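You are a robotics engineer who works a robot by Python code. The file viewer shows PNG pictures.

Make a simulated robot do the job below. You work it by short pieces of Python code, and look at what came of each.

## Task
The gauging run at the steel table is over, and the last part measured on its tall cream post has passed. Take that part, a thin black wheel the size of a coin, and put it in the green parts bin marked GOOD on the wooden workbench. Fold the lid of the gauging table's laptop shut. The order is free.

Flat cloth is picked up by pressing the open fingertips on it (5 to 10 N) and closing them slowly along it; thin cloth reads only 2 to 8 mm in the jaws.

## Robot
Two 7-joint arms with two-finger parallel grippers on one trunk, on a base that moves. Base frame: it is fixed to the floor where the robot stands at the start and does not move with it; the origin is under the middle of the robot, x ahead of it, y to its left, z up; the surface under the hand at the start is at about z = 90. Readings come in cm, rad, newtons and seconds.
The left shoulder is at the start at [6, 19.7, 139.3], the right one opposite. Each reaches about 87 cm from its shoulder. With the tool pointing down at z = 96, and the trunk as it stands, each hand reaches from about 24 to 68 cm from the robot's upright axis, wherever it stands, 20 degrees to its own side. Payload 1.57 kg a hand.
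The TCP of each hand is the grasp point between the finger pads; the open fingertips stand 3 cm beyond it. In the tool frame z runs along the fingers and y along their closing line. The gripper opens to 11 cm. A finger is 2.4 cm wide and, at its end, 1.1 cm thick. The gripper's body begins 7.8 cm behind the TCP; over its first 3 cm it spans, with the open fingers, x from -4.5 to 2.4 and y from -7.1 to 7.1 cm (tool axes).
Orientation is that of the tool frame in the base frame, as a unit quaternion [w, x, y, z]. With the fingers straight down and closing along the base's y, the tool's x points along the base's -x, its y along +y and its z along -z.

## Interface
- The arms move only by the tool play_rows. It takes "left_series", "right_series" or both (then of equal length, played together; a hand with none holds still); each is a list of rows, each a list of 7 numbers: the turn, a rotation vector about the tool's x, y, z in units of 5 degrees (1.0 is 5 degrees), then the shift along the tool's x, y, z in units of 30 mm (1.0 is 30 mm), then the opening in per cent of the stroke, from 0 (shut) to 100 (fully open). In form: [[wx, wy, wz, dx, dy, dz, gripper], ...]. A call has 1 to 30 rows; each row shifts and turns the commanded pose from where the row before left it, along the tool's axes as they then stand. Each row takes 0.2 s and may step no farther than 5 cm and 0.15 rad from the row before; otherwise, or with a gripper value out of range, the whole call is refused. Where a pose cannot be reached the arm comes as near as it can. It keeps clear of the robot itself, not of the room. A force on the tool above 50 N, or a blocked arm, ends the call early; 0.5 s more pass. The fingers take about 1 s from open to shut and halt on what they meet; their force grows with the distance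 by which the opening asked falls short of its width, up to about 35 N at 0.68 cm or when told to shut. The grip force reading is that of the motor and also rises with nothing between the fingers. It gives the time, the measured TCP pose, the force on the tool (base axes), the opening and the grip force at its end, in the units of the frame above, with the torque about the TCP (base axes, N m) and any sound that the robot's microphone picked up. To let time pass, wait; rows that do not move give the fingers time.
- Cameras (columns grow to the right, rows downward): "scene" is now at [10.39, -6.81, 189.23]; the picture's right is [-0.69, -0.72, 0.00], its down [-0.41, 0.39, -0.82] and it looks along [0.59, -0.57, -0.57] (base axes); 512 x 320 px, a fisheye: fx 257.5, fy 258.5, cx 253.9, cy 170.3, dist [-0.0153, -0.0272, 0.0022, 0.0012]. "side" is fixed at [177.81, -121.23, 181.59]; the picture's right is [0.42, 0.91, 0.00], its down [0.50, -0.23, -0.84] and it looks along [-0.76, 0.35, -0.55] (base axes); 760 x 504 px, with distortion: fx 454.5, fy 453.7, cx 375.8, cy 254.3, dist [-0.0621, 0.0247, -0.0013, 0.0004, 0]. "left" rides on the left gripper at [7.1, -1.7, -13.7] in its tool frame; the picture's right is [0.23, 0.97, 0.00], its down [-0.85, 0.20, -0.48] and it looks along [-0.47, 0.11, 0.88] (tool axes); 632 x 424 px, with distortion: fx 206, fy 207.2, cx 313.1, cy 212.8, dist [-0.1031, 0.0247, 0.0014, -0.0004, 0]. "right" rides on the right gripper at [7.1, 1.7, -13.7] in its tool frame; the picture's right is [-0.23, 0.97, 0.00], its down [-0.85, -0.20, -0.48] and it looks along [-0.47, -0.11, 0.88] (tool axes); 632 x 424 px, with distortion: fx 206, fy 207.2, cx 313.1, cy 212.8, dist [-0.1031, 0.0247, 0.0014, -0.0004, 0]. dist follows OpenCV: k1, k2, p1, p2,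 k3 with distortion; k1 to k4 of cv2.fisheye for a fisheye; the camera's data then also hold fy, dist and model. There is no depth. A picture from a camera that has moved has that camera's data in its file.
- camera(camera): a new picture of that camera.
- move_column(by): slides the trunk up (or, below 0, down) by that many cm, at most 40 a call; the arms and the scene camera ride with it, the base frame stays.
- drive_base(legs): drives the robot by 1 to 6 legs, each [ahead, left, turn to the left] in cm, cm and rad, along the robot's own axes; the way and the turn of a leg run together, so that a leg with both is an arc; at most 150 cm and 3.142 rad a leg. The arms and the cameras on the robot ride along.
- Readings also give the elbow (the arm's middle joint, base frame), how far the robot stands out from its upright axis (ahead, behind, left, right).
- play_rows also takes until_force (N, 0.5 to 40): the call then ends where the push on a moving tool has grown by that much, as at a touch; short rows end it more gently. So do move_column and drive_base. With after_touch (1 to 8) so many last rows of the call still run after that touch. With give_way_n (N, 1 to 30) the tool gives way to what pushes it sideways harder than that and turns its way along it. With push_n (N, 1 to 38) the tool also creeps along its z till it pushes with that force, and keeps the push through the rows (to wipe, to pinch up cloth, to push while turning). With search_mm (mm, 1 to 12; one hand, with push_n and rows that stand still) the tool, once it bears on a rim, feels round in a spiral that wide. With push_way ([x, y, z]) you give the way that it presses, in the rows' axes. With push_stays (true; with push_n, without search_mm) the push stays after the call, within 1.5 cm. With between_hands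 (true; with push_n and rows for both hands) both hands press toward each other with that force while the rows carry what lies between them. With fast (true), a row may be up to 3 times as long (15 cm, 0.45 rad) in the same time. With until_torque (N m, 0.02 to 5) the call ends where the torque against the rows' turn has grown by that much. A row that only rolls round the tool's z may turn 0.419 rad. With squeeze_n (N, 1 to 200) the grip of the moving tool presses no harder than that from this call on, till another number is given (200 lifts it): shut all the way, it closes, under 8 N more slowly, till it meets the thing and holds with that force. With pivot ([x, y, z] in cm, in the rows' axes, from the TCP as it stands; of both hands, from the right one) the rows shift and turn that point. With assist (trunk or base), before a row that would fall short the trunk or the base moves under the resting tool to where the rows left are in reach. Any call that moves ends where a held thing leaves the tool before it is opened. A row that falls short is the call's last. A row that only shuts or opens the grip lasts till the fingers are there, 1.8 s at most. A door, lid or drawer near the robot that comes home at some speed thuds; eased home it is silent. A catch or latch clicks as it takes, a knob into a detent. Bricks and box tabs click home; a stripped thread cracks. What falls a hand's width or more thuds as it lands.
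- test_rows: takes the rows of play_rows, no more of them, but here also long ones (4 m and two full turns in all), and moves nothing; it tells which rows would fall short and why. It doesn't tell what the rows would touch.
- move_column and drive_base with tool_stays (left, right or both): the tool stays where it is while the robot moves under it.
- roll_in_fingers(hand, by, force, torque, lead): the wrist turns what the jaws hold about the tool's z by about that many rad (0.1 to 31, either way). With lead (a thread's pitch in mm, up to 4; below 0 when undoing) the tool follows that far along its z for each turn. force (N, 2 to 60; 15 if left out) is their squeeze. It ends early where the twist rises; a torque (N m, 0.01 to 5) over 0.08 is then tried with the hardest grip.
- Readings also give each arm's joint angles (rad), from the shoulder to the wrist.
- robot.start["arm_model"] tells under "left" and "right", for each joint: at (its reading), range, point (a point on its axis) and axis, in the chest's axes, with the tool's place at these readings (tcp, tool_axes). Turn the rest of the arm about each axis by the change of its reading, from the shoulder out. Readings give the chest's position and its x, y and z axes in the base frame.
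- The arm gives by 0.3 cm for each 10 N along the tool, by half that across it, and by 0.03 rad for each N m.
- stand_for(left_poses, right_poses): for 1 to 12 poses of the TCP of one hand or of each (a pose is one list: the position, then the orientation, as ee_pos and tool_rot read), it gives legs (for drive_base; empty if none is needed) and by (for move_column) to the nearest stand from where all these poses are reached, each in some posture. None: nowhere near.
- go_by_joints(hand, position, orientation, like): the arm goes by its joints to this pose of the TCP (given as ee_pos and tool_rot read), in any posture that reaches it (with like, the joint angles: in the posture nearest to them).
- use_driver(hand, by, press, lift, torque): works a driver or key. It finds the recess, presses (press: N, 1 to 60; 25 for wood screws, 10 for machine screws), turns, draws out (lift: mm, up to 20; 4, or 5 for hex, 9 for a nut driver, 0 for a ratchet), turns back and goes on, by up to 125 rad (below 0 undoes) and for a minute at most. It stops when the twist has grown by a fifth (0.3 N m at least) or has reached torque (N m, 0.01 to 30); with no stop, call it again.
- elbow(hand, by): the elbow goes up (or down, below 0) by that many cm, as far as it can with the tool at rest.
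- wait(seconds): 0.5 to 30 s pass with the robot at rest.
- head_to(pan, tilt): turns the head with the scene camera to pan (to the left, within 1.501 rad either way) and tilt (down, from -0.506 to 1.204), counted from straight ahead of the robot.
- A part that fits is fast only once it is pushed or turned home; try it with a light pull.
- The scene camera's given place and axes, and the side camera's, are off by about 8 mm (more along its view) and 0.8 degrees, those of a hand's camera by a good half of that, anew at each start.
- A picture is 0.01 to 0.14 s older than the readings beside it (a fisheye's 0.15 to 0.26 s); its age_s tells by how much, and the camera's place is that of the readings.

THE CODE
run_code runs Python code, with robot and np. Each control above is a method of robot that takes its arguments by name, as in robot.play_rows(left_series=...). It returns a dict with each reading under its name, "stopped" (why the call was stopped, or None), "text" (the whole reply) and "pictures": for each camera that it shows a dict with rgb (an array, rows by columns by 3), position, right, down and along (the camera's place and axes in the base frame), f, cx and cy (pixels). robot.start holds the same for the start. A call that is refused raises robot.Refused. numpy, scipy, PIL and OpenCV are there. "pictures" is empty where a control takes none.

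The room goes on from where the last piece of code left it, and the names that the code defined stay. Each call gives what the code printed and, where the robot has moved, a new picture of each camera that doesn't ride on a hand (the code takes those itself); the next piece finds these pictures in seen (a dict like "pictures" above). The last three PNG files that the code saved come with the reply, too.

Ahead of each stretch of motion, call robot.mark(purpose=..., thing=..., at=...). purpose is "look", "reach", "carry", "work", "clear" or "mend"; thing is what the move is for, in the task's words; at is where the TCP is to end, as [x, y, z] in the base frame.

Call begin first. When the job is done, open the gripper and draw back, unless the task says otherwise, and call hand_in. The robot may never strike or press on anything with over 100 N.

Request:
begin()

```text
The code runs in /workdir/runs/start0.
t: 0.0
left_ee_pos: [53.07, 7.79, 132.9]
left_tool_rot: [-0.001, 0.0, 1.0, -0.001]
left_contact_force: [-0.2, -0.5, -0.4]
left_ft_torque: [0.03, -0.01, -0.03]
left_width: 11.02
left_grip_force: 0.0
left_joint angles: [-0.251, 0.504, -0.007, 1.419, 0.003, 1.216, 0.244]
left_elbow: [23.55, 15.02, 164.66]
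right_ee_pos: [38.36, -23.68, 127.91]
right_tool_rot: [-0.001, 0.0, 1.0, 0.0]
right_contact_force: [0.4, -0.4, -0.5]
right_ft_torque: [0.04, 0.01, 0.03]
right_width: 11.01
right_grip_force: 0.1
right_joint angles: [0.279, 0.099, 0.166, 2.185, -0.023, 0.859, -0.099]
right_elbow: [12.52, -20.86, 169.77]
trunk travel left (down, up): [-88.8, 10.2]
robot x, y, heading: [-0.42, -0.1, -0.001]
stands out: [57.7, 28.9, 27.8, 30.8]
chest position: [0.25, 0.04, 139.25]
chest axes: [[1.0, 0.0, -0.002], [0.0, 1.0, 0.0006], [0.002, -0.0006, 1.0]]
head pan, tilt: [-0.763, 0.604]
at 0 s; pictures: scene, side
```

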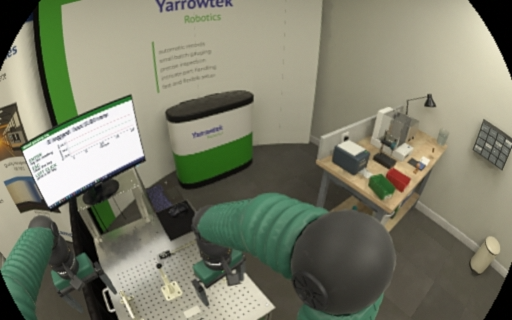

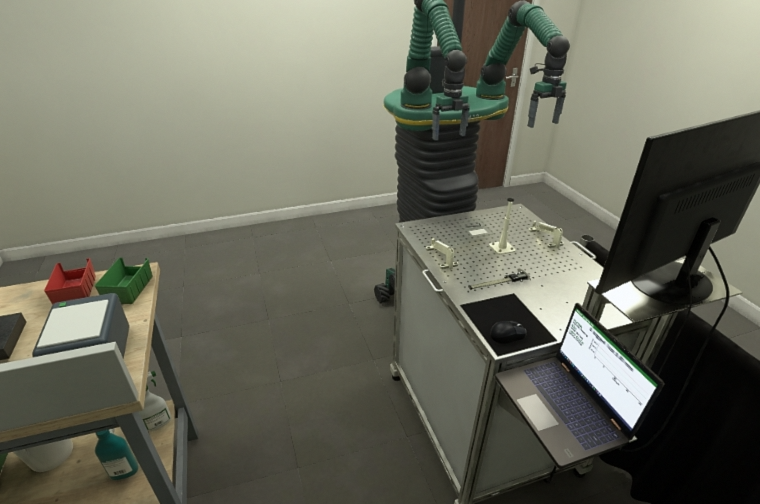

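```python
import cv2, pickle
from PIL import Image
print(robot.start.keys())
print(robot.start['arm_model'])
P={}
for c in ['scene','side','left','right']:
    r=robot.camera(camera=c)
    P[c]=r['pictures'][c]
    print(c,{k:v for k,v in P[c].items() if k!='rgb'})
def save(p,name,box=None,s=2):
    im=p['rgb'] if isinstance(p,dict) else p
    if box: im=im[box[1]:box[3],box[0]:box[2]]
    im=cv2.resize(np.ascontiguousarray(im),None,fx=s,fy=s,interpolation=cv2.INTER_CUBIC)
    Image.fromarray(im).save(name)
save(P['left'],'l.png');save(P['right'],'r.png');save(P['scene'],'s.png',s=3)
```

```text
dict_keys(['stopped', 'text', 't', 'left_ee_pos', 'left_tool_rot', 'left_contact_force', 'left_ft_torque', 'left_width', 'left_grip_force', 'left_joint angles', 'left_elbow', 'right_ee_pos', 'right_tool_rot', 'right_contact_force', 'right_ft_torque', 'right_width', 'right_grip_force', 'right_joint angles', 'right_elbow', 'trunk travel left (down, up)', 'robot x, y, heading', 'stands out', 'chest position', 'chest axes', 'head pan, tilt', 'pictures', 'arm_model'])
{'left': {'at': [-0.2522, 0.50423, -0.00681, 1.4193, 0.00314, 1.21684, 0.24504], 'range': [[-2.25147, 2.25147], [-0.31416, 2.70526], [-2.56563, 2.56563], [0.03491, 2.56563], [-2.86234, 2.86234], [-2.00713, 2.00713], [-3.00197, 3.00197]], 'point': [[5.74, 19.79, -9.9], [5.71, 19.8, 0.1], [10.06, 18.68, 8.27], [23.21, 15.32, 25.62], [33.41, 12.75, 25.55], [52.58, 7.96, 18.32], [52.6, 7.96, 11.32]], 'axis': [[-0.002, 0.0006, 1.0], [0.2495, 0.9684, -0.0001], [-0.4661, 0.1201, -0.8765], [0.2437, 0.9698, 0.0032], [-0.9111, 0.2278, 0.3435], [0.2427, 0.9701, 0.0002], [-0.0032, 0.0006, 1.0]], 'slides': [False, False, False, False, False, False, False], 'tcp': [52.66, 7.95, -5.98], 'tool_axes': [[-1.0, 0.0001, -0.0032], [0.0001,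 1.0, -0.0006], [0.0032, -0.0006, -1.0]]}, 'right': {'at': [0.27925, 0.09861, 0.16616, 2.18515, -0.02199, 0.85835, -0.09948], 'range': [[-2.25147, 2.25147], [-0.31416, 2.70526], [-2.56563, 2.56563], [0.03491, 2.56563], [-2.86234, 2.86234], [-2.00713, 2.00713], [-3.00197, 3.00197]], 'point': [[5.74, -19.64, -9.88], [5.71, -19.64, 0.12], [6.58, -19.89, 9.4], [12.1, -20.86, 30.7], [21.87, -21.92, 26.94], [37.75, -23.51, 13.24], [37.77, -23.52, 6.24]], 'axis': [[0.002, -0.0006, -1.0], [0.2756, 0.9613, 0.0], [0.0926, -0.0266, 0.9953], [0.1136, 0.9934, 0.0159], [0.7549, -0.0759, -0.6515], [0.0994, 0.9951, -0.0008], [0.0028, -0.001, -1.0]], 'slides': [False, False, False, False, False, False, False], 'tcp': [37.82, -23.54, -11.06], 'tool_axes': [[-1.0, 0.0, -0.0028], [0.0, 1.0, -0.001], [0.0028, -0.001, -1.0]]}}
scene {'position': array([ 10.39,  -6.81, 189.23]), 'right': array([-0.6913, -0.7226,  0.001 ]), 'down': array([-0.4125,  0.3935, -0.8216]), 'along': array([ 0.5933, -0.5683, -0.5701]), 'f': 257.5, 'cx': 253.9, 'cy': 170.3, 'fy': 258.5, 'dist': array([-0.0153, -0.0272,  0.0022,  0.0012]), 'model': 'fisheye', 'age_s': 0.157}
side {'position': array([ 177.81, -121.23,  181.59]), 'right': array([0.4228, 0.9062, 0.    ]), 'down': array([ 0.498 , -0.2323, -0.8355]), 'along': array([-0.7571,  0.3532, -0.5495]), 'f': 454.5, 'cx': 375.8, 'cy': 254.3, 'fy': 453.7, 'dist': array([-0.0621,  0.0247, -0.0013,  0.0004,  0.    ]), 'model': 'radial', 'age_s': 0.057}
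left {'position': array([ 46.17,   6.07, 146.6 ]), 'right': array([-2.279e-01,  9.737e-01,  7.000e-04]), 'down': array([0.8556, 0.1998, 0.4775]), 'along': array([ 0.4648,  0.1095, -0.8787]), 'f': 206.0, 'cx': 313.1, 'cy': 212.8, 'fy': 207.2, 'dist': array([-0.1031,  0.0247,  0.0014, -0.0004,  0.    ]), 'model': 'radial', 'age_s': 0.02}
right {'position': array([ 31.31, -21.99, 141.57]), 'right': array([2.264e-01, 9.741e-01, 2.000e-04]), 'down': array([ 0.8562, -0.199 ,  0.4768]), 'along': array([ 0.4645, -0.1078, -0.879 ]), 'f': 206.0, 'cx': 313.1, 'cy': 212.8, 'fy': 207.2, 'dist': array([-0.1031,  0.0247,  0.0014, -0.0004,  0.    ]), 'model': 'radial', 'age_s': 0.036}
at 0 s; pictures: l.png, r.png, s.png
```

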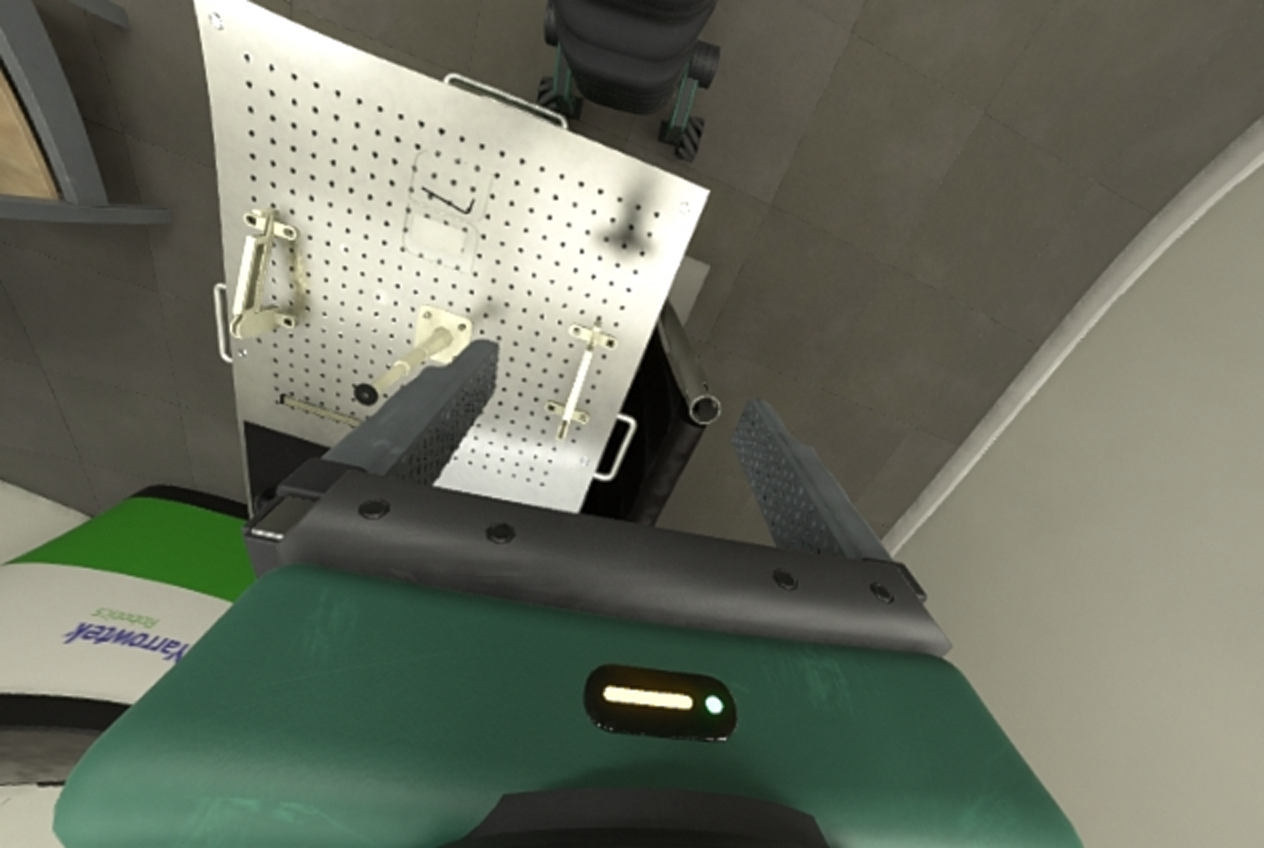

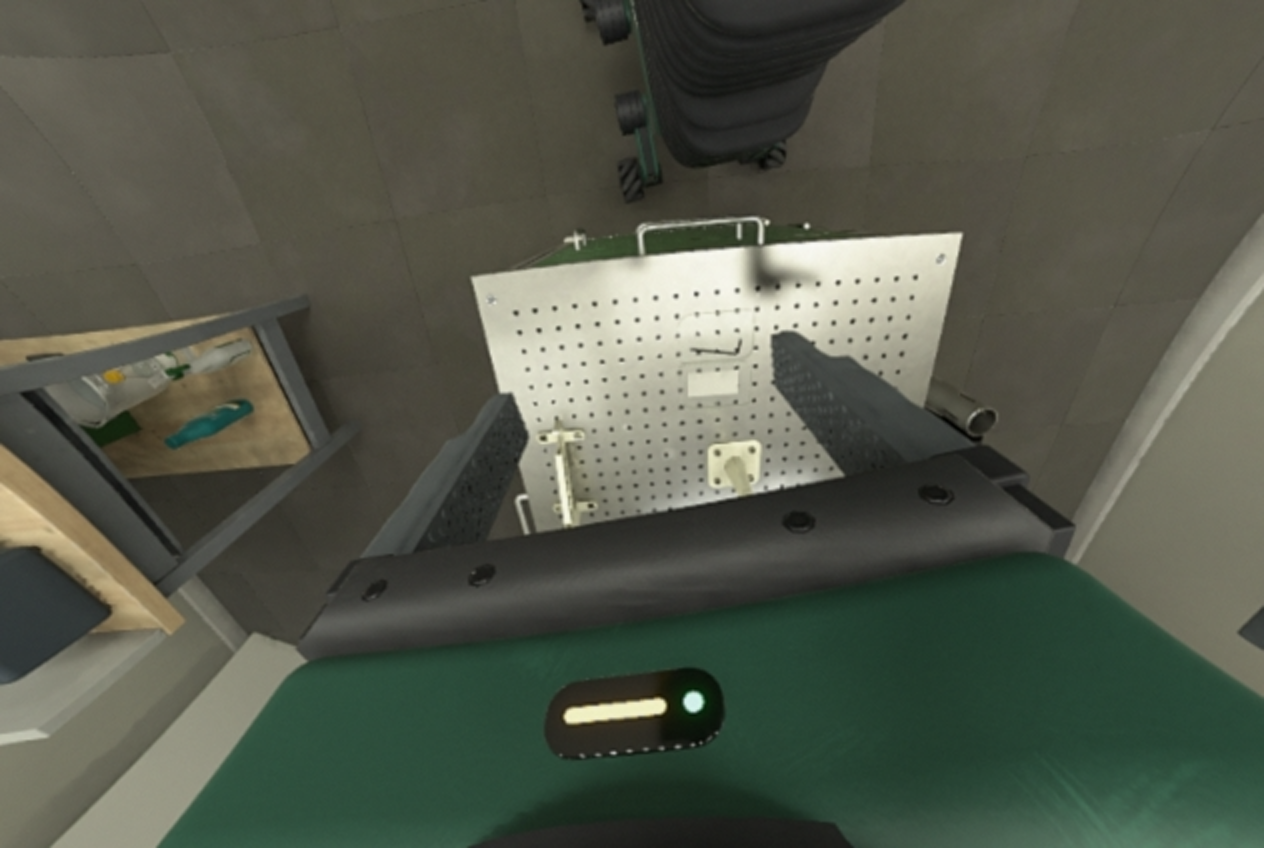

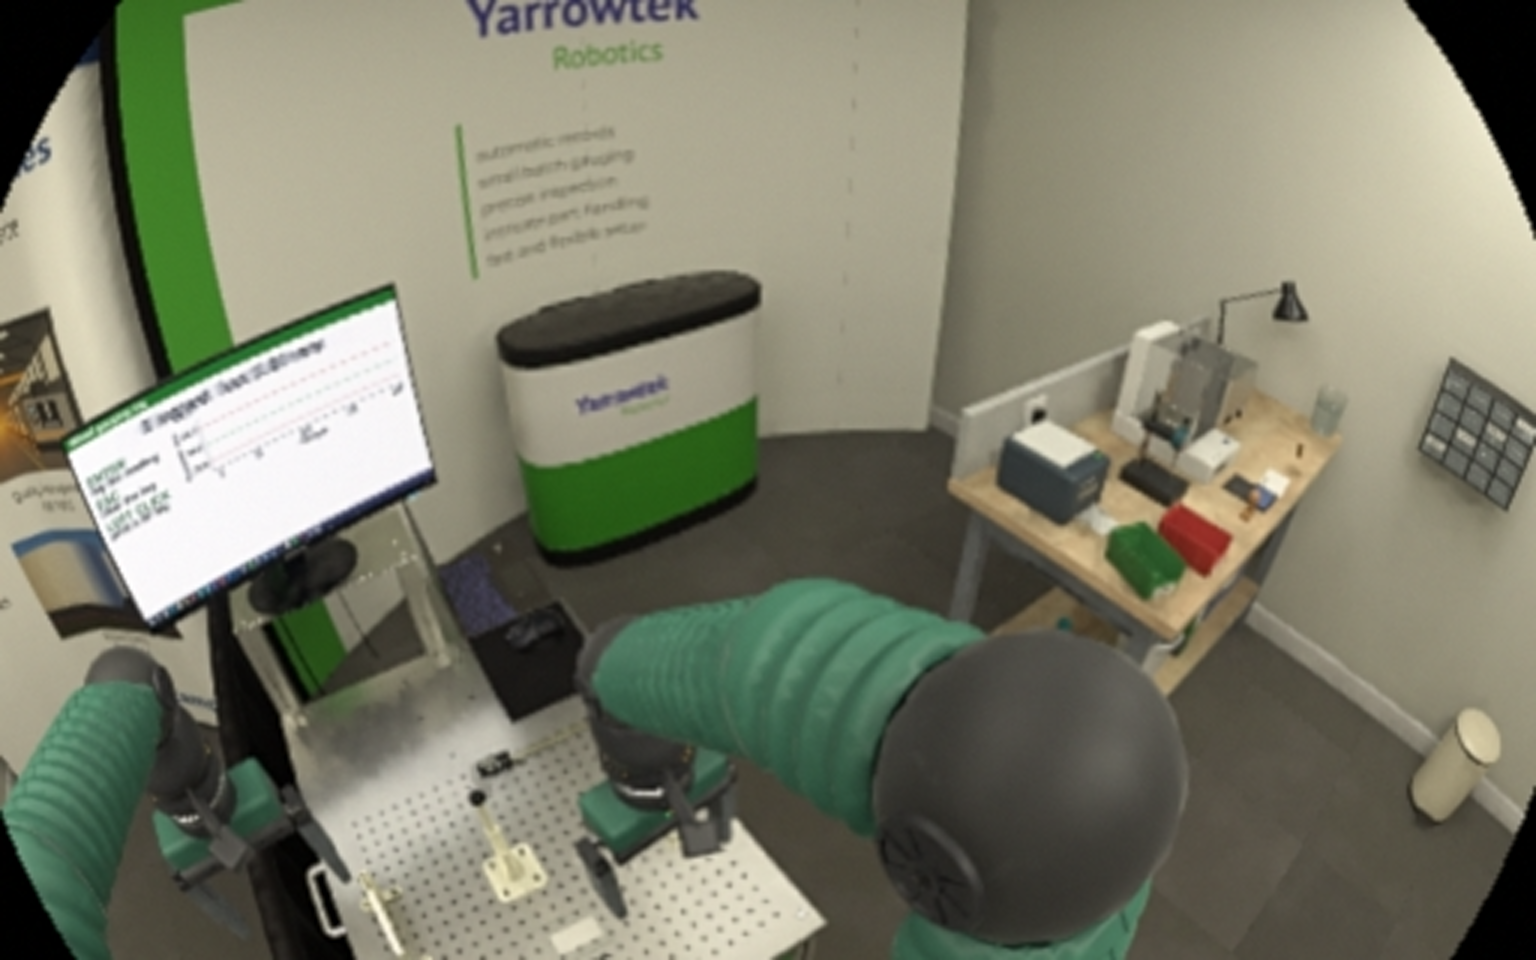

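```python
save(P['side'],'a.png',(400,160,620,320),s=6)
save(P['side'],'b.png',(470,270,720,500),s=5)
save(P['left'],'c.png',(140,130,280,240),s=8)
```

```text
at 0 s; pictures: a.png, b.png, c.png
```

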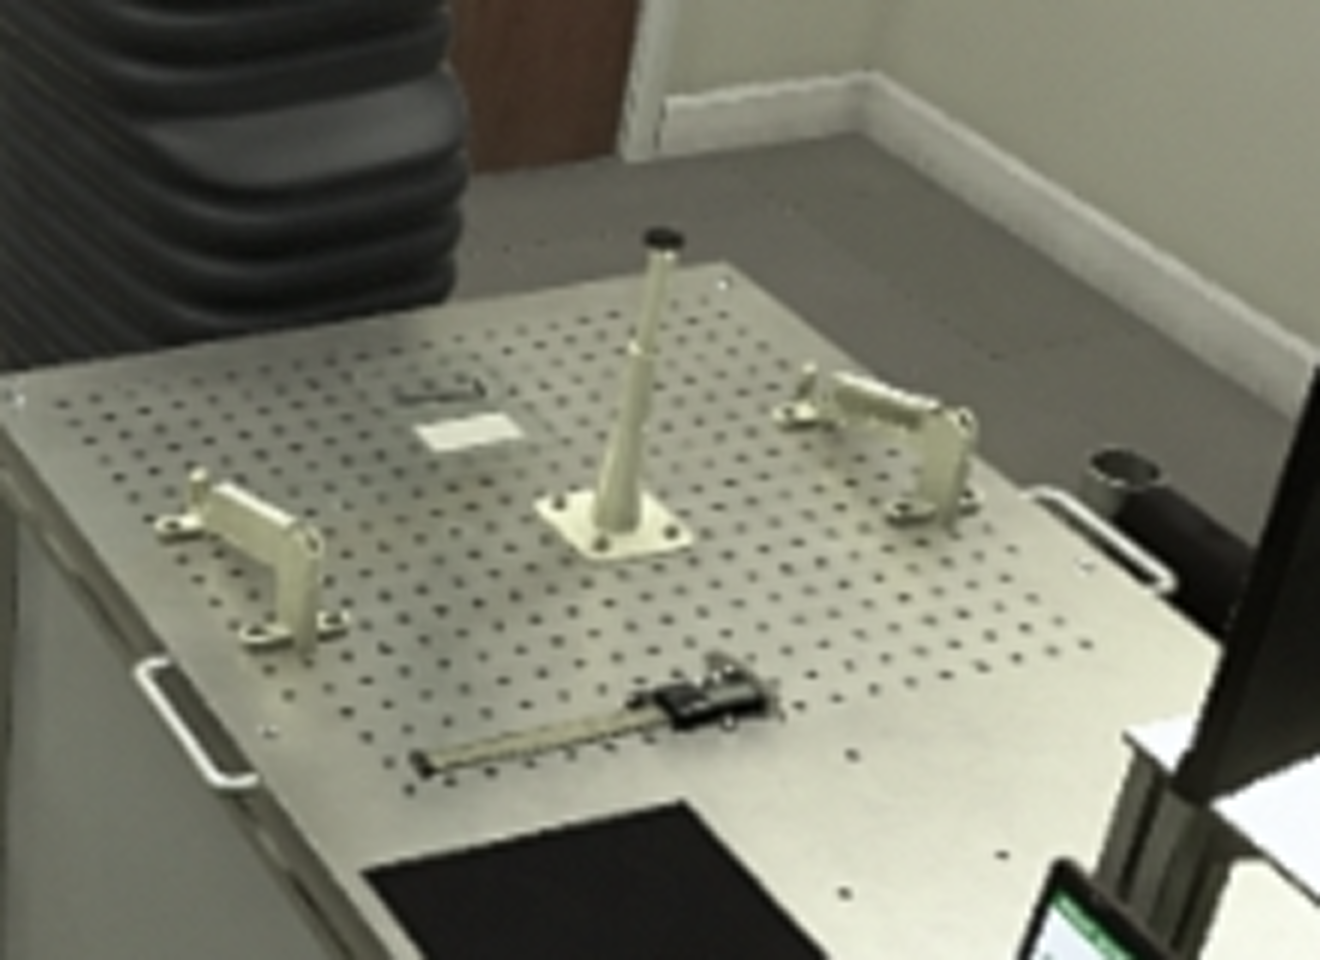

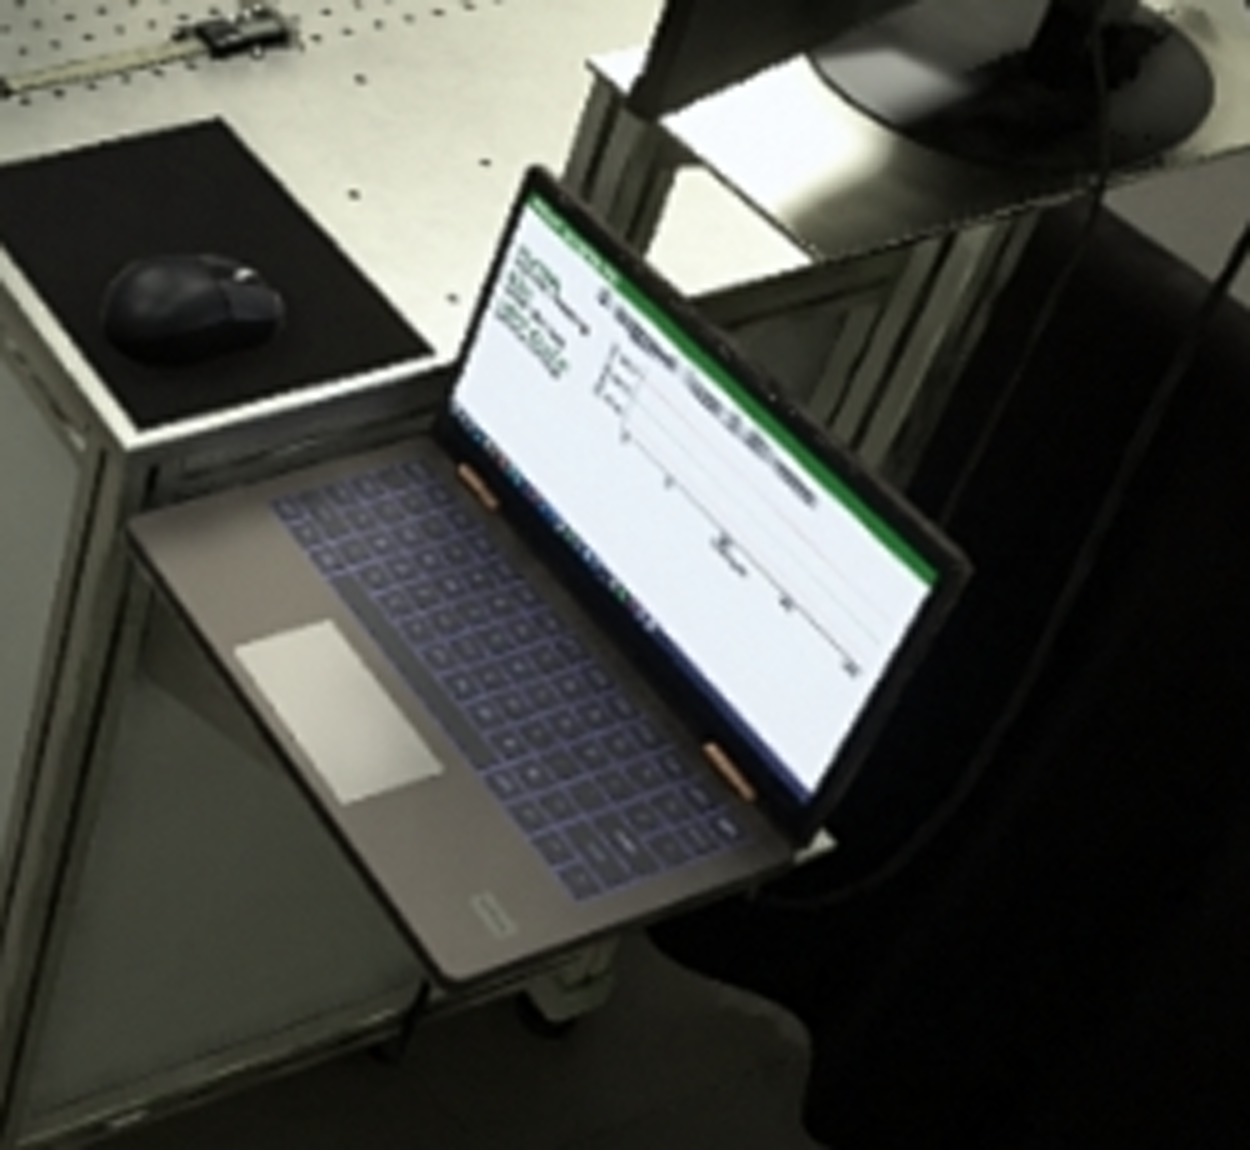

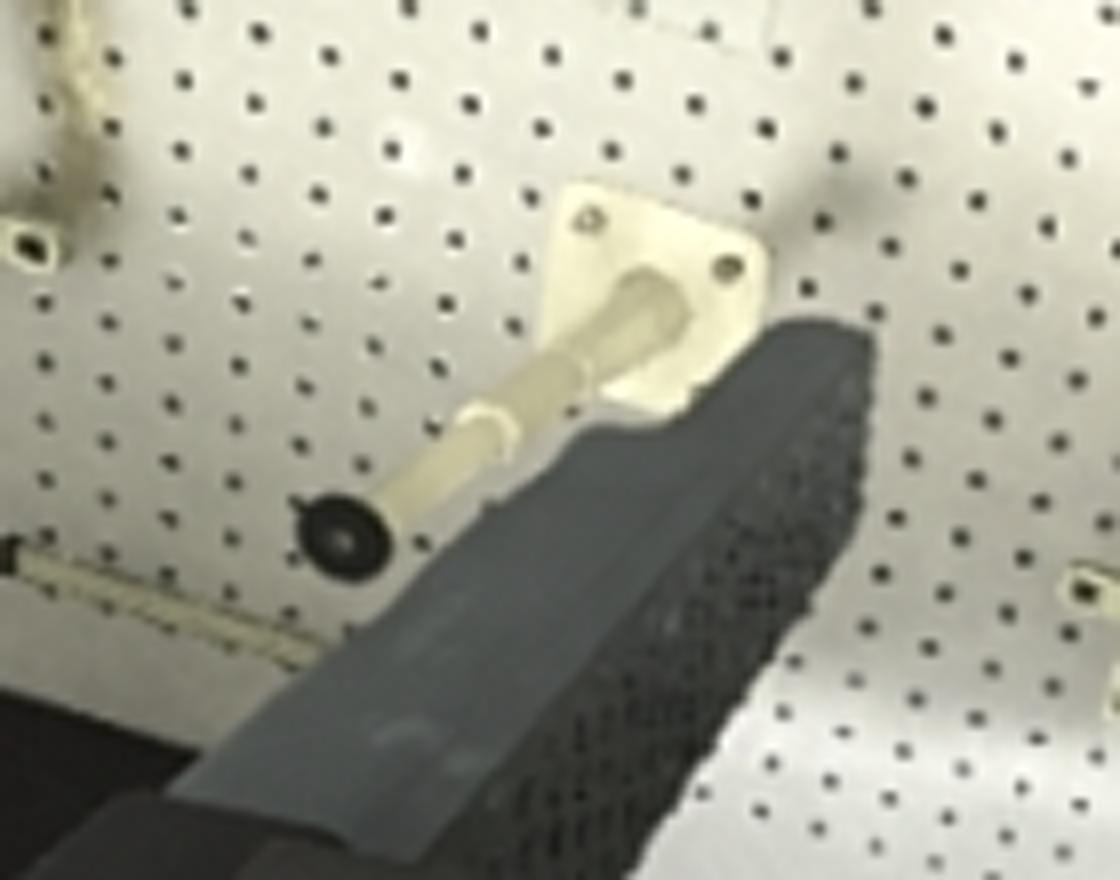

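```python
from scipy.spatial.transform import Rotation as Rot
np.set_printoptions(precision=2,suppress=True)
def Kof(p): return np.array([[p['f'],0,p['cx']],[0,p['fy'],p['cy']],[0,0,1.]])
def Rof(p):
    R=np.array([p['right'],p['down'],p['along']]).T
    u,s,v=np.linalg.svd(R); return u@v
def ray(p,uv):
    pts=np.array([[uv]],float)
    if p['model']=='fisheye': n=cv2.fisheye.undistortPoints(pts,Kof(p),np.array(p['dist'],float))[0,0]
    else: n=cv2.undistortPointsIter(pts,Kof(p),np.array(p['dist'],float),None,None,(3,100,1e-9))[0,0]
    d=Rof(p)@np.array([n[0],n[1],1]); return np.array(p['position'],float),d/np.linalg.norm(d)
def proj(p,X):
    X=np.atleast_2d(np.array(X,float)); c=(X-p['position'])@Rof(p)
    if p['model']=='fisheye': uv=cv2.fisheye.projectPoints(c[None],np.zeros(3),np.zeros(3),Kof(p),np.array(p['dist'],float))[0]
    else: uv=cv2.projectPoints(c,np.zeros(3),np.zeros(3),Kof(p),np.array(p['dist'],float))[0]
    return uv.reshape(-1,2)
def tri(*obs):
    A=np.zeros((3,3));b=np.zeros(3);rs=[]
    for p,uv in obs:
        o,d=ray(p,uv);M=np.eye(3)-np.outer(d,d);A+=M;b+=M@o;rs.append((o,M))
    X=np.linalg.solve(A,b)
    return X,[round(float(np.linalg.norm(M@(X-o))),2) for o,M in rs]
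def onz(p,uv,z):
    o,d=ray(p,uv);return o+d*(z-o[2])/d[2]
def Z(uv,box,s): return (box[0]+(uv[0]+.5)/s-.5, box[1]+(uv[1]+.5)/s-.5)
sa=lambda u,v:Z((u,v),(400,160),6)
sb=lambda u,v:Z((u,v),(470,270),5)
lc=lambda u,v:Z((u,v),(140,130),8)
l2=lambda u,v:Z((u,v),(0,0),2)
s3=lambda u,v:Z((u,v),(0,0),3)
print('wheel',tri((P['side'],sa(663,239)),(P['left'],lc(344,538)),(P['scene'],s3(478,798))))
print('wheel',tri((P['side'],sa(663,239)),(P['left'],lc(344,538))))
print('base screws',tri((P['side'],sa(558,501)),(P['left'],lc(589,219)),(P['right'],l2(717,452))))
print('corner near right',tri((P['side'],(396,223.5)),(P['right'],l2(472,277)),(P['scene'],s3(826,921))))
print('corner near left',tri((P['side'],sa(726,262)),(P['right'],l2(962,234)),(P['left'],l2(709,191))))
print('mat corner',tri((P['side'],sa(685,800)),(P['scene'],s3(514,721))))
print('mat corner far',tri((P['side'],sb(437,353)),(P['scene'],s3(467,640))))
print('tbl far right',tri((P['side'],sb(130,447)),(P['scene'],s3(562,598))))
for n,uv in dict(fl=(128,522),fr=(450,980),hr=(800,845),hl=(435,432)).items():
    print(n,[onz(P['side'],sb(*uv),z) for z in (80,84,88)])
print('green bin',tri((P['side'],(124,280)),(P['scene'],s3(1145,560))))
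print('red bin',tri((P['side'],(70,282)),(P['scene'],s3(1195,538))))
print('bench corner',tri((P['side'],(158,262)),(P['scene'],s3(1172,632))))
print('bench corner2',tri((P['side'],(142,404)),(P['scene'],s3(950,485))))
save(P['side'],'a.png',(0,230,200,420),s=6)
save(P['scene'],'b.png',(300,90,470,240),s=7)
```

```text
wheel (array([ 68.83, -16.72, 110.79]), [1.54, 1.47, 2.18])
wheel (array([ 67.52, -16.5 , 109.84]), [0.76, 0.76])
base screws (array([ 64.56, -17.71,  90.87]), [1.53, 0.33, 1.43])
corner near right (array([ 35.36, -44.01,  90.13]), [1.52, 2.19, 2.01])
corner near left (array([41.48, 15.32, 90.53]), [1.61, 1.41, 0.45])
mat corner (array([ 94.47, -32.52,  92.74]), [1.37, 1.37])
mat corner far (array([116.93, -35.31,  92.99]), [1.58, 1.58])
tbl far right (array([115.33, -55.63,  92.94]), [1.33, 1.33])
fl [array([110.38, -51.29,  80.  ]), array([113.03, -54.05,  84.  ]), array([115.69, -56.8 ,  88.  ])]
fr [array([140.82, -55.09,  80.  ]), array([142.27, -57.7 ,  84.  ]), array([143.73, -60.3 ,  88.  ])]
hr [array([143.09, -33.55,  80.  ]), array([144.46, -37.  ,  84.  ]), array([145.83, -40.45,  88.  ])]
hl [array([112.72, -29.81,  80.  ]), array([115.29, -33.41,  84.  ]), array([117.85, -37.01,  88.  ])]
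green bin (array([  38.68, -146.06,   95.75]), [0.24, 0.24])
red bin (array([  32.24, -162.53,   96.  ]), [0.6, 0.6])
bench corner (array([  25.31, -135.61,   91.04]), [0.38, 0.38])
bench corner2 (array([  89.32, -143.58,   91.47]), [0.57, 0.57])
at 0 s; pictures: a.png, b.png
```

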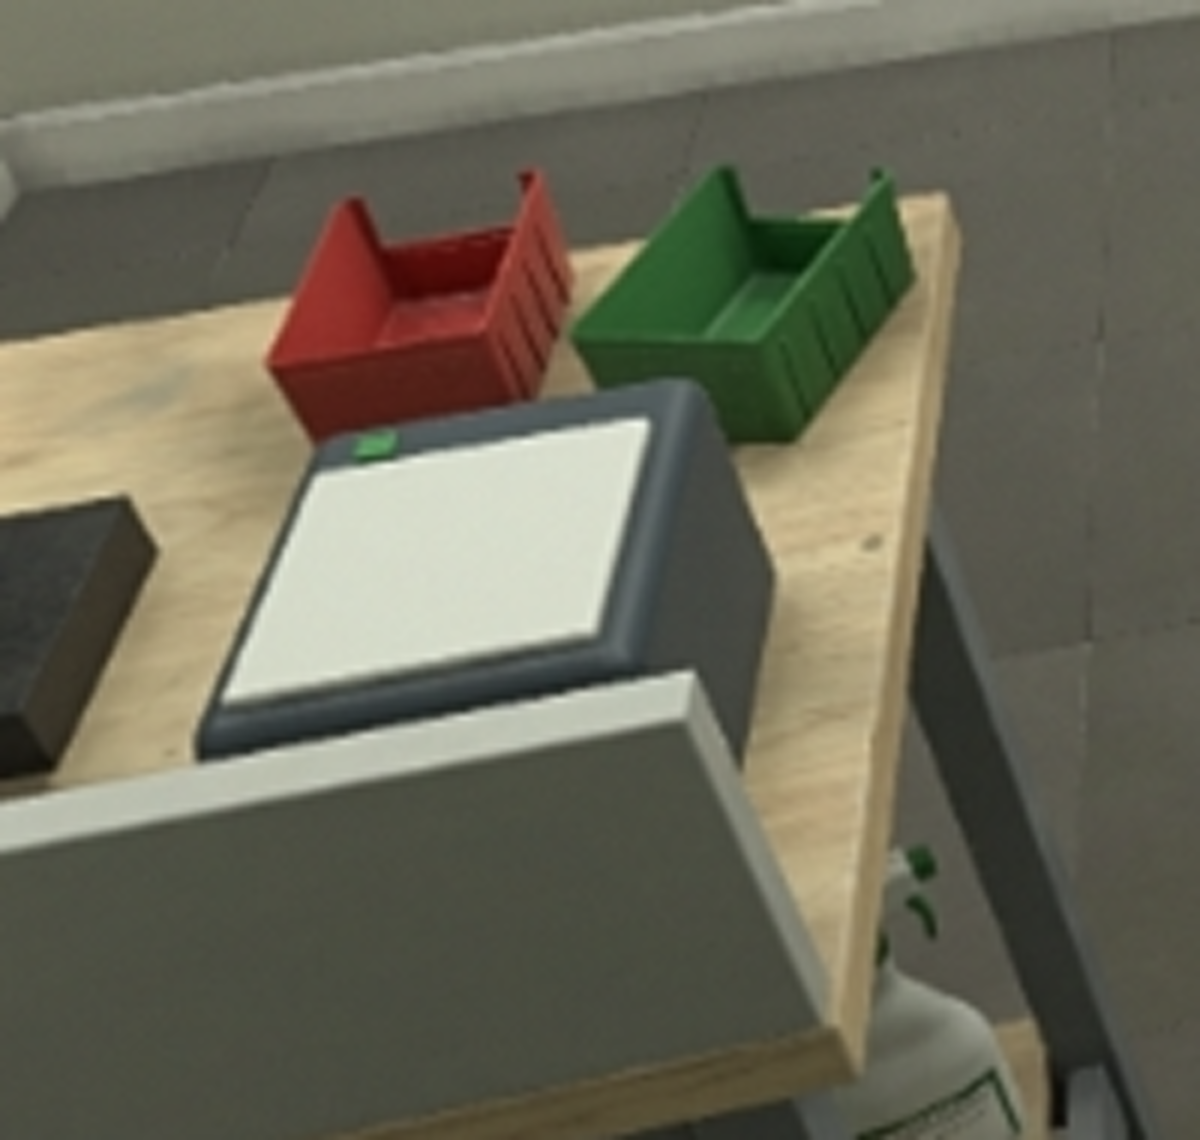

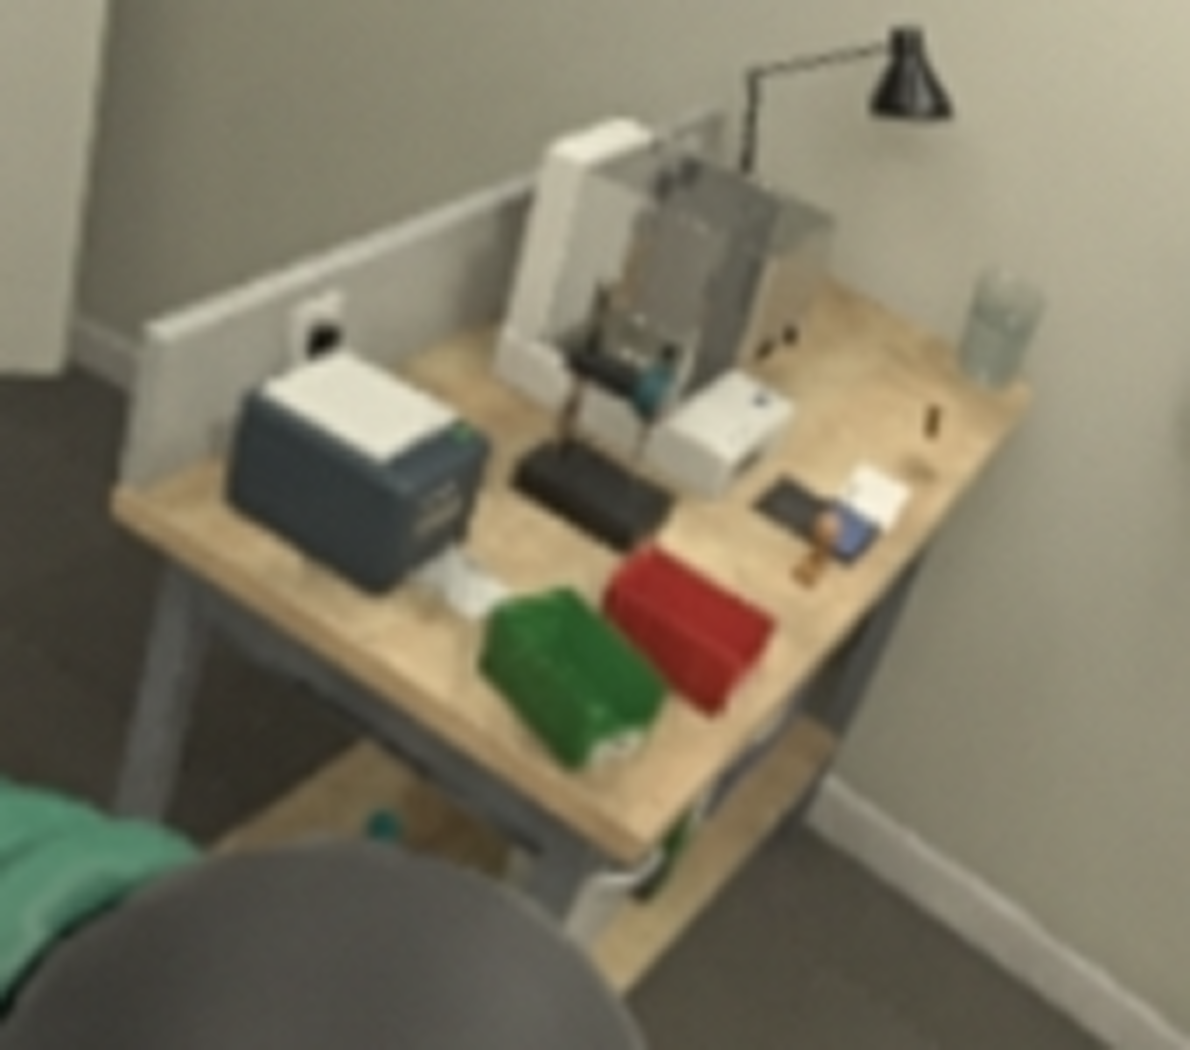

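```python
from scipy import ndimage as ndi
def blobs(p,s1=0.8,s2=2.2,th=8):
    g=p['rgb'].astype(float).mean(2)
    bg=ndi.gaussian_filter(g,s2); d=bg-ndi.gaussian_filter(g,s1)
    m=(d==ndi.maximum_filter(d,5))&(d>th)&(bg>90)
    out=[]
    for v,u in zip(*np.nonzero(m)):
        if 2<u<g.shape[1]-3 and 2<v<g.shape[0]-3:
            dxx=d[v,u+1]+d[v,u-1]-2*d[v,u];dyy=d[v+1,u]+d[v-1,u]-2*d[v,u];dxy=(d[v+1,u+1]+d[v-1,u-1]-d[v+1,u-1]-d[v-1,u+1])/4
            det=dxx*dyy-dxy**2
            if det<=0 or (dxx+dyy)**2/det>6: continue
            o=-np.linalg.solve([[dxx,dxy],[dxy,dyy]],[(d[v,u+1]-d[v,u-1])/2,(d[v+1,u]-d[v-1,u])/2])
            out.append((u+o[0],v+o[1]))
    return np.array(out)
def topview(p,z,x0,x1,y0,y1,s=10):
    xs=x1-np.arange(int((x1-x0)*s))/s; ys=y1-np.arange(int((y1-y0)*s))/s
    X,Y=np.meshgrid(xs,ys,indexing='ij')
    W=np.stack([X.ravel(),Y.ravel(),np.full(X.size,z)],1)
    uv=proj(p,W).astype(np.float32).reshape(X.shape+(2,))
    return cv2.remap(p['rgb'],uv[...,0],uv[...,1],cv2.INTER_CUBIC)
ims=[topview(P[c],90,30,100,-55,20) for c in ['left','right','side','scene']]
Image.fromarray(np.vstack([np.hstack(ims[:2]),np.hstack(ims[2:])])).save('a.png')
```

```text
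at 0 s; pictures: a.png
```

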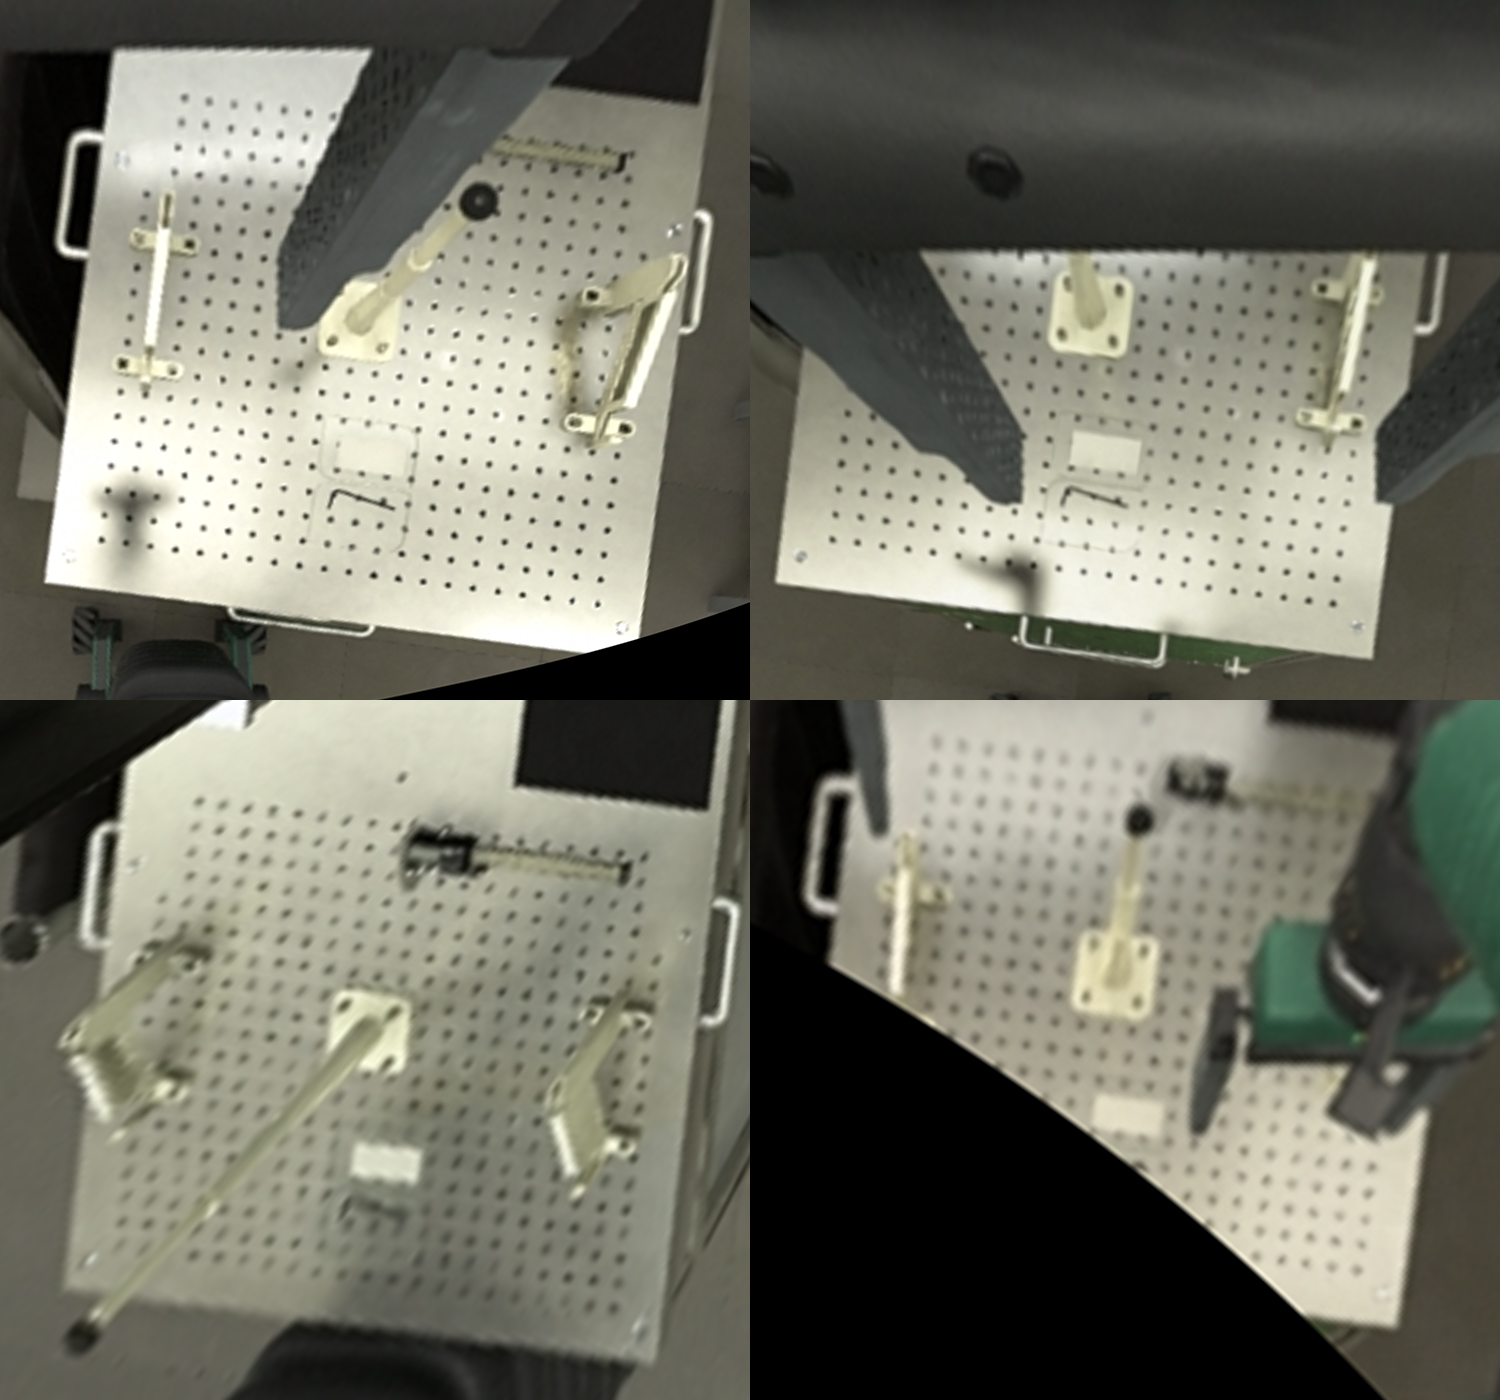

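```python
from scipy.optimize import least_squares
def tv2w(u,v): return np.array([100-v/10,20-u/10,90.])
seed={'left':[((0,0),(598,604)),((0,20),(102,540)),((18,19),(184,98)),((18,1),(633,153))],
'right':[((0,0),(1334-750,603)),((0,20),(833-750,540)),((5,20),(848-750,413)),((4,0),(1343-750,502))],
'side':[((0,0),(614,1308-700)),((0,20),(118,1247-700)),((18,19),(199,801-700)),((18,1),(645,857-700))],
'scene':[((0,0),(1357-750,1271-700)),((18,19),(937-750,742-700)),((10,11),(1088-750,995-700)),((10,9),(1137-750,1002-700))]}
def adj(p,x):
    q=dict(p);R=Rot.from_rotvec(x[3:6]).as_matrix()@Rof(p)
    q['position']=np.array(p['position'])+x[:3];q['right'],q['down'],q['along']=R.T;return q
def gridW(ij,T):
    ij=np.atleast_2d(ij).astype(float);c,s=np.cos(T[3]),np.sin(T[3])
    return np.stack([T[0]+2.5*(c*ij[:,0]-s*ij[:,1]),T[1]+2.5*(s*ij[:,0]+c*ij[:,1]),np.full(len(ij),T[2])],1)
T=np.array([39.6,-39.5,90,-0.127])
IJ=np.array([(i,j) for i in range(19) for j in range(21)])
M={};X0={}
sig={'left':[.3]*3+[.005]*3,'right':[.3]*3+[.005]*3,'side':[.6]*3+[.009]*3,'scene':[.6]*3+[.009]*3}
def match(p,B,T,th):
    uv=proj(p,gridW(IJ,T));d=np.linalg.norm(uv[:,None]-B[None],axis=2);k=d.argmin(1);ok=d.min(1)<th
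    return IJ[ok],B[k[ok]]
for c in seed:
    p=P[c];ij=np.array([s[0] for s in seed[c]]);uv=proj(p,[tv2w(*s[1]) for s in seed[c]])
    B=blobs(p,th=3 if c in('scene','side') else 6);x=np.zeros(6)
    for th in (2,1.5,1,.8):
        x=least_squares(lambda x:np.r_[(proj(adj(p,x),gridW(ij,T))-uv).ravel()/.3,x/sig[c]*.3],x,loss='soft_l1').x
        ij,uv=match(adj(p,x),B,T,th)
    M[c]=(ij,uv);X0[c]=x
    print(c,len(ij),x[:3],np.degrees(x[3:]),np.std(proj(adj(p,x),gridW(ij,T))-uv))
cs=list(seed)
def res(v):
    r=[]
    for k,c in enumerate(cs):
        x=v[4+6*k:10+6*k];r+= [(proj(adj(P[c],x),gridW(M[c][0],v[:4]))-M[c][1]).ravel()/.25,x/sig[c]]
    return np.concatenate(r)
v=least_squares(res,np.r_[T,np.concatenate([X0[c] for c in cs])]).x
T=v[:4];print(T,np.degrees(T[3]));XC={c:v[4+6*k:10+6*k] for k,c in enumerate(cs)}
Q={c:adj(P[c],XC[c]) for c in cs}
for c in cs: print(c,XC[c][:3],np.degrees(XC[c][3:]))
print('wheel',tri((Q['side'],sa(663,239)),(Q['left'],lc(344,538)),(Q['scene'],s3(478,798))), gridW([(11,10)],T))
print('mat corner',tri((Q['side'],sa(685,800)),(Q['scene'],s3(514,721))))
print('mat corner far',tri((Q['side'],sb(437,353)),(Q['scene'],s3(467,640))))
print('tbl far right',tri((Q['side'],sb(130,447)),(Q['scene'],s3(562,598))))
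print('green bin',tri((Q['side'],(124,280)),(Q['scene'],s3(1145,560))))
print('bench corner',tri((Q['side'],(158,262)),(Q['scene'],s3(1172,632))))
print('bench corner2',tri((Q['side'],(142,404)),(Q['scene'],s3(950,485))))
```

```text
left 306 [ 0.01 -0.16  0.24] [0.35 0.12 0.16] 0.11458633434980844
right 202 [ 0.42 -1.   -0.33] [-0.31  0.46 -0.05] 0.11961841484445897
side 300 [-0.46  0.88 -0.42] [ 0.21 -0.04 -0.37] 0.16129445890404326
scene 59 [ -8.25   0.36 -10.67] [-0.13 -5.31 -1.78] 0.328482424034816
[ 40.14 -39.27  90.97  -0.13] -7.27176083756847
left [0.54 0.08 1.19] [0.34 0.11 0.17]
right [ 0.91 -0.77  0.6 ] [-0.3   0.4  -0.04]
side [0.09 1.11 0.51] [ 0.22 -0.03 -0.37]
scene [-5.9   1.65 -7.68] [-0.41 -4.01 -2.24]
wheel (array([ 68.42, -16.26, 110.82]), [0.7, 0.64, 1.21]) [[ 70.59 -17.95  90.97]]
mat corner (array([ 94.18, -32.72,  93.17]), [1.0, 1.0])
mat corner far (array([117.33, -36.7 ,  94.3 ]), [0.85, 0.85])
tbl far right (array([115.04, -56.55,  93.98]), [1.32, 1.32])
green bin (array([  33.23, -144.5 ,   92.46]), [0.03, 0.03])
bench corner (array([  20.55, -133.17,   87.84]), [1.14, 1.14])
bench corner2 (array([  85.05, -143.63,   89.62]), [2.57, 2.57])
at 0 s; pictures: none, as the robot has not moved
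```

```python
T0=np.array([39.6,-39.5,90,-0.127])
qs=adj(P['side'],X0['side'])
# common points: (side topview px),(scene topview px)
com=[((614,608),(607,571)),((199,101),(187,42)),((516,84),(518,22)),((352,440),(346,393)),((416,483),(410,438)),((133,163),(118,110)),((656,663),(650,628))]
com=com[:5]+com[6:]
W=np.array([onz(qs,proj(P['side'],tv2w(*a))[0],90) for a,b in com]);uv=proj(P['scene'],[tv2w(*b) for a,b in com])
p=P['scene'];c='scene'
x=least_squares(lambda x:np.r_[(proj(adj(p,x),W)-uv).ravel()/.4,x/sig[c]],np.zeros(6)).x
print(proj(adj(p,x),W)-uv)
B=blobs(p,th=3)
for th in (1.5,1,.8):
    ij,uv=match(adj(p,x),B,T0,th)
    x=least_squares(lambda x:np.r_[(proj(adj(p,x),gridW(ij,T0))-uv).ravel()/.3,x/sig[c]],x,loss='soft_l1').x
M[c]=(ij,uv);X0[c]=x;print(len(ij),x[:3],np.degrees(x[3:]),np.std(proj(adj(p,x),gridW(ij,T0))-uv))
v=least_squares(res,np.r_[T0,np.concatenate([X0[c] for c in cs])]).x
T=v[:4];print(T,np.degrees(T[3]));XC={c:v[4+6*k:10+6*k] for k,c in enumerate(cs)}
Q={c:adj(P[c],XC[c]) for c in cs}
for c in cs: print(c,XC[c][:3],np.degrees(XC[c][3:]))
print('wheel',tri((Q['side'],sa(663,239)),(Q['left'],lc(344,538)),(Q['scene'],s3(478,798))))
print('mat corner',tri((Q['side'],sa(685,800)),(Q['scene'],s3(514,721))))
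print('mat corner far',tri((Q['side'],sb(437,353)),(Q['scene'],s3(467,640))))
print('tbl far right',tri((Q['side'],sb(130,447)),(Q['scene'],s3(562,598))))
print('green bin',tri((Q['side'],(124,280)),(Q['scene'],s3(1145,560))))
print('bench corner',tri((Q['side'],(158,262)),(Q['scene'],s3(1172,632))))
print('bench corner2',tri((Q['side'],(142,404)),(Q['scene'],s3(950,485))))
for uv in [(545,562),(650,548),(757,495),(760,437),(930,428),(1250,615),(1440,800)]: print('floor',uv,onz(Q['scene'],s3(*uv),0))
```

```text
[[ 0.04 -0.49]
 [ 0.28 -0.43]
 [ 0.24  0.26]
 [-0.19  0.69]
 [-0.01  0.52]
 [-0.3  -0.37]]
191 [-0.14 -0.59 -0.75] [0.56 1.64 0.29] 0.16233489163949646
[ 39.44 -39.02  90.16  -0.13] -7.439962838072916
left [-0.02  0.3   0.4 ] [ 0.35  0.12 -0.  ]
right [ 0.29 -0.51 -0.18] [-0.3   0.44 -0.21]
side [-0.84  0.96 -0.28] [ 0.21 -0.03 -0.53]
scene [-0.2  -0.12 -0.58] [0.6  1.64 0.14]
wheel (array([ 67.77, -15.35, 110.26]), [0.02, 0.06, 0.06])
mat corner (array([ 91.96, -29.99,  90.52]), [0.27, 0.27])
mat corner far (array([114.51, -32.69,  90.15]), [0.18, 0.18])
tbl far right (array([112.47, -52.95,  89.91]), [0.11, 0.11])
green bin (array([  35.79, -143.73,   94.03]), [0.12, 0.12])
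bench corner (array([  22.51, -133.15,   89.68]), [0.19, 0.19])
bench corner2 (array([  85.91, -141.81,   88.16]), [0.18, 0.18])
floor (545, 562) [ 227.53 -100.87    0.  ]
floor (650, 548) [ 206.71 -136.8     0.  ]
floor (757, 495) [ 204.5  -191.93    0.  ]
floor (760, 437) [ 238.39 -225.75    0.  ]
floor (930, 428) [ 188.62 -295.13    0.  ]
floor (1250, 615) [   8.69 -283.01    0.  ]
floor (1440, 800) [-105.93 -246.71    0.  ]
at 0 s; pictures: none, as the robot has not moved
```

```python
print('mon BR',tri((Q['side'],(596,293)),(Q['scene'],s3(438,482))))
print('mon TR',tri((Q['side'],(647,138)),(Q['scene'],s3(394,283))))
print('mon BL',onz(Q['scene'],s3(148,628),113))
S=robot.start
def q2R(q): return Rot.from_quat([q[1],q[2],q[3],q[0]])
def R2q(R):
    q=R.as_quat();return [q[3],q[0],q[1],q[2]]
def pose(h,r=None):
    r=r or S;return np.array(r[h+'_ee_pos'],float),q2R(r[h+'_tool_rot'])
DOWN=Rot.from_matrix(np.diag([-1,1,-1.]))
def rows_from(p0,R0,poses):
    rows=[]
    for p,R,g in poses:
        w=np.degrees((R0.inv()*R).as_rotvec())/5;d=R0.inv().apply(np.array(p)-p0)/3
        rows.append([*map(float,w),*map(float,d),float(g)]);p0,R0=np.array(p,float),R
    return rows
def line(p0,R0,g0,p1,R1,g1,n,ease=True):
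    out=[];w=(R0.inv()*R1).as_rotvec()
    for k in range(1,n+1):
        t=k/n
        if ease:t=.5*t+.5*(3*t*t-2*t**3)
        out.append((np.array(p0)+t*(np.array(p1)-p0),R0*Rot.from_rotvec(w*t),g0+t*(g1-g0)))
    return out
p0,R0=pose('right')
W=np.array([67.77,-15.35,110.26])
path=line(p0,R0,100,W+[0,0,9],DOWN,45,10)+line(W+[0,0,9],DOWN,45,W+[0,0,2],DOWN,45,3)
print(robot.test_rows(right_series=rows_from(p0,R0,path))['text'])
```

```text
mon BR (array([125.15, -38.84, 116.94]), [0.11, 0.11])
mon TR (array([125.07, -38.8 , 153.9 ]), [0.04, 0.04])
mon BL [130.98  22.13 113.  ]
every row is in reach
at 0 s; pictures: scene, side
```

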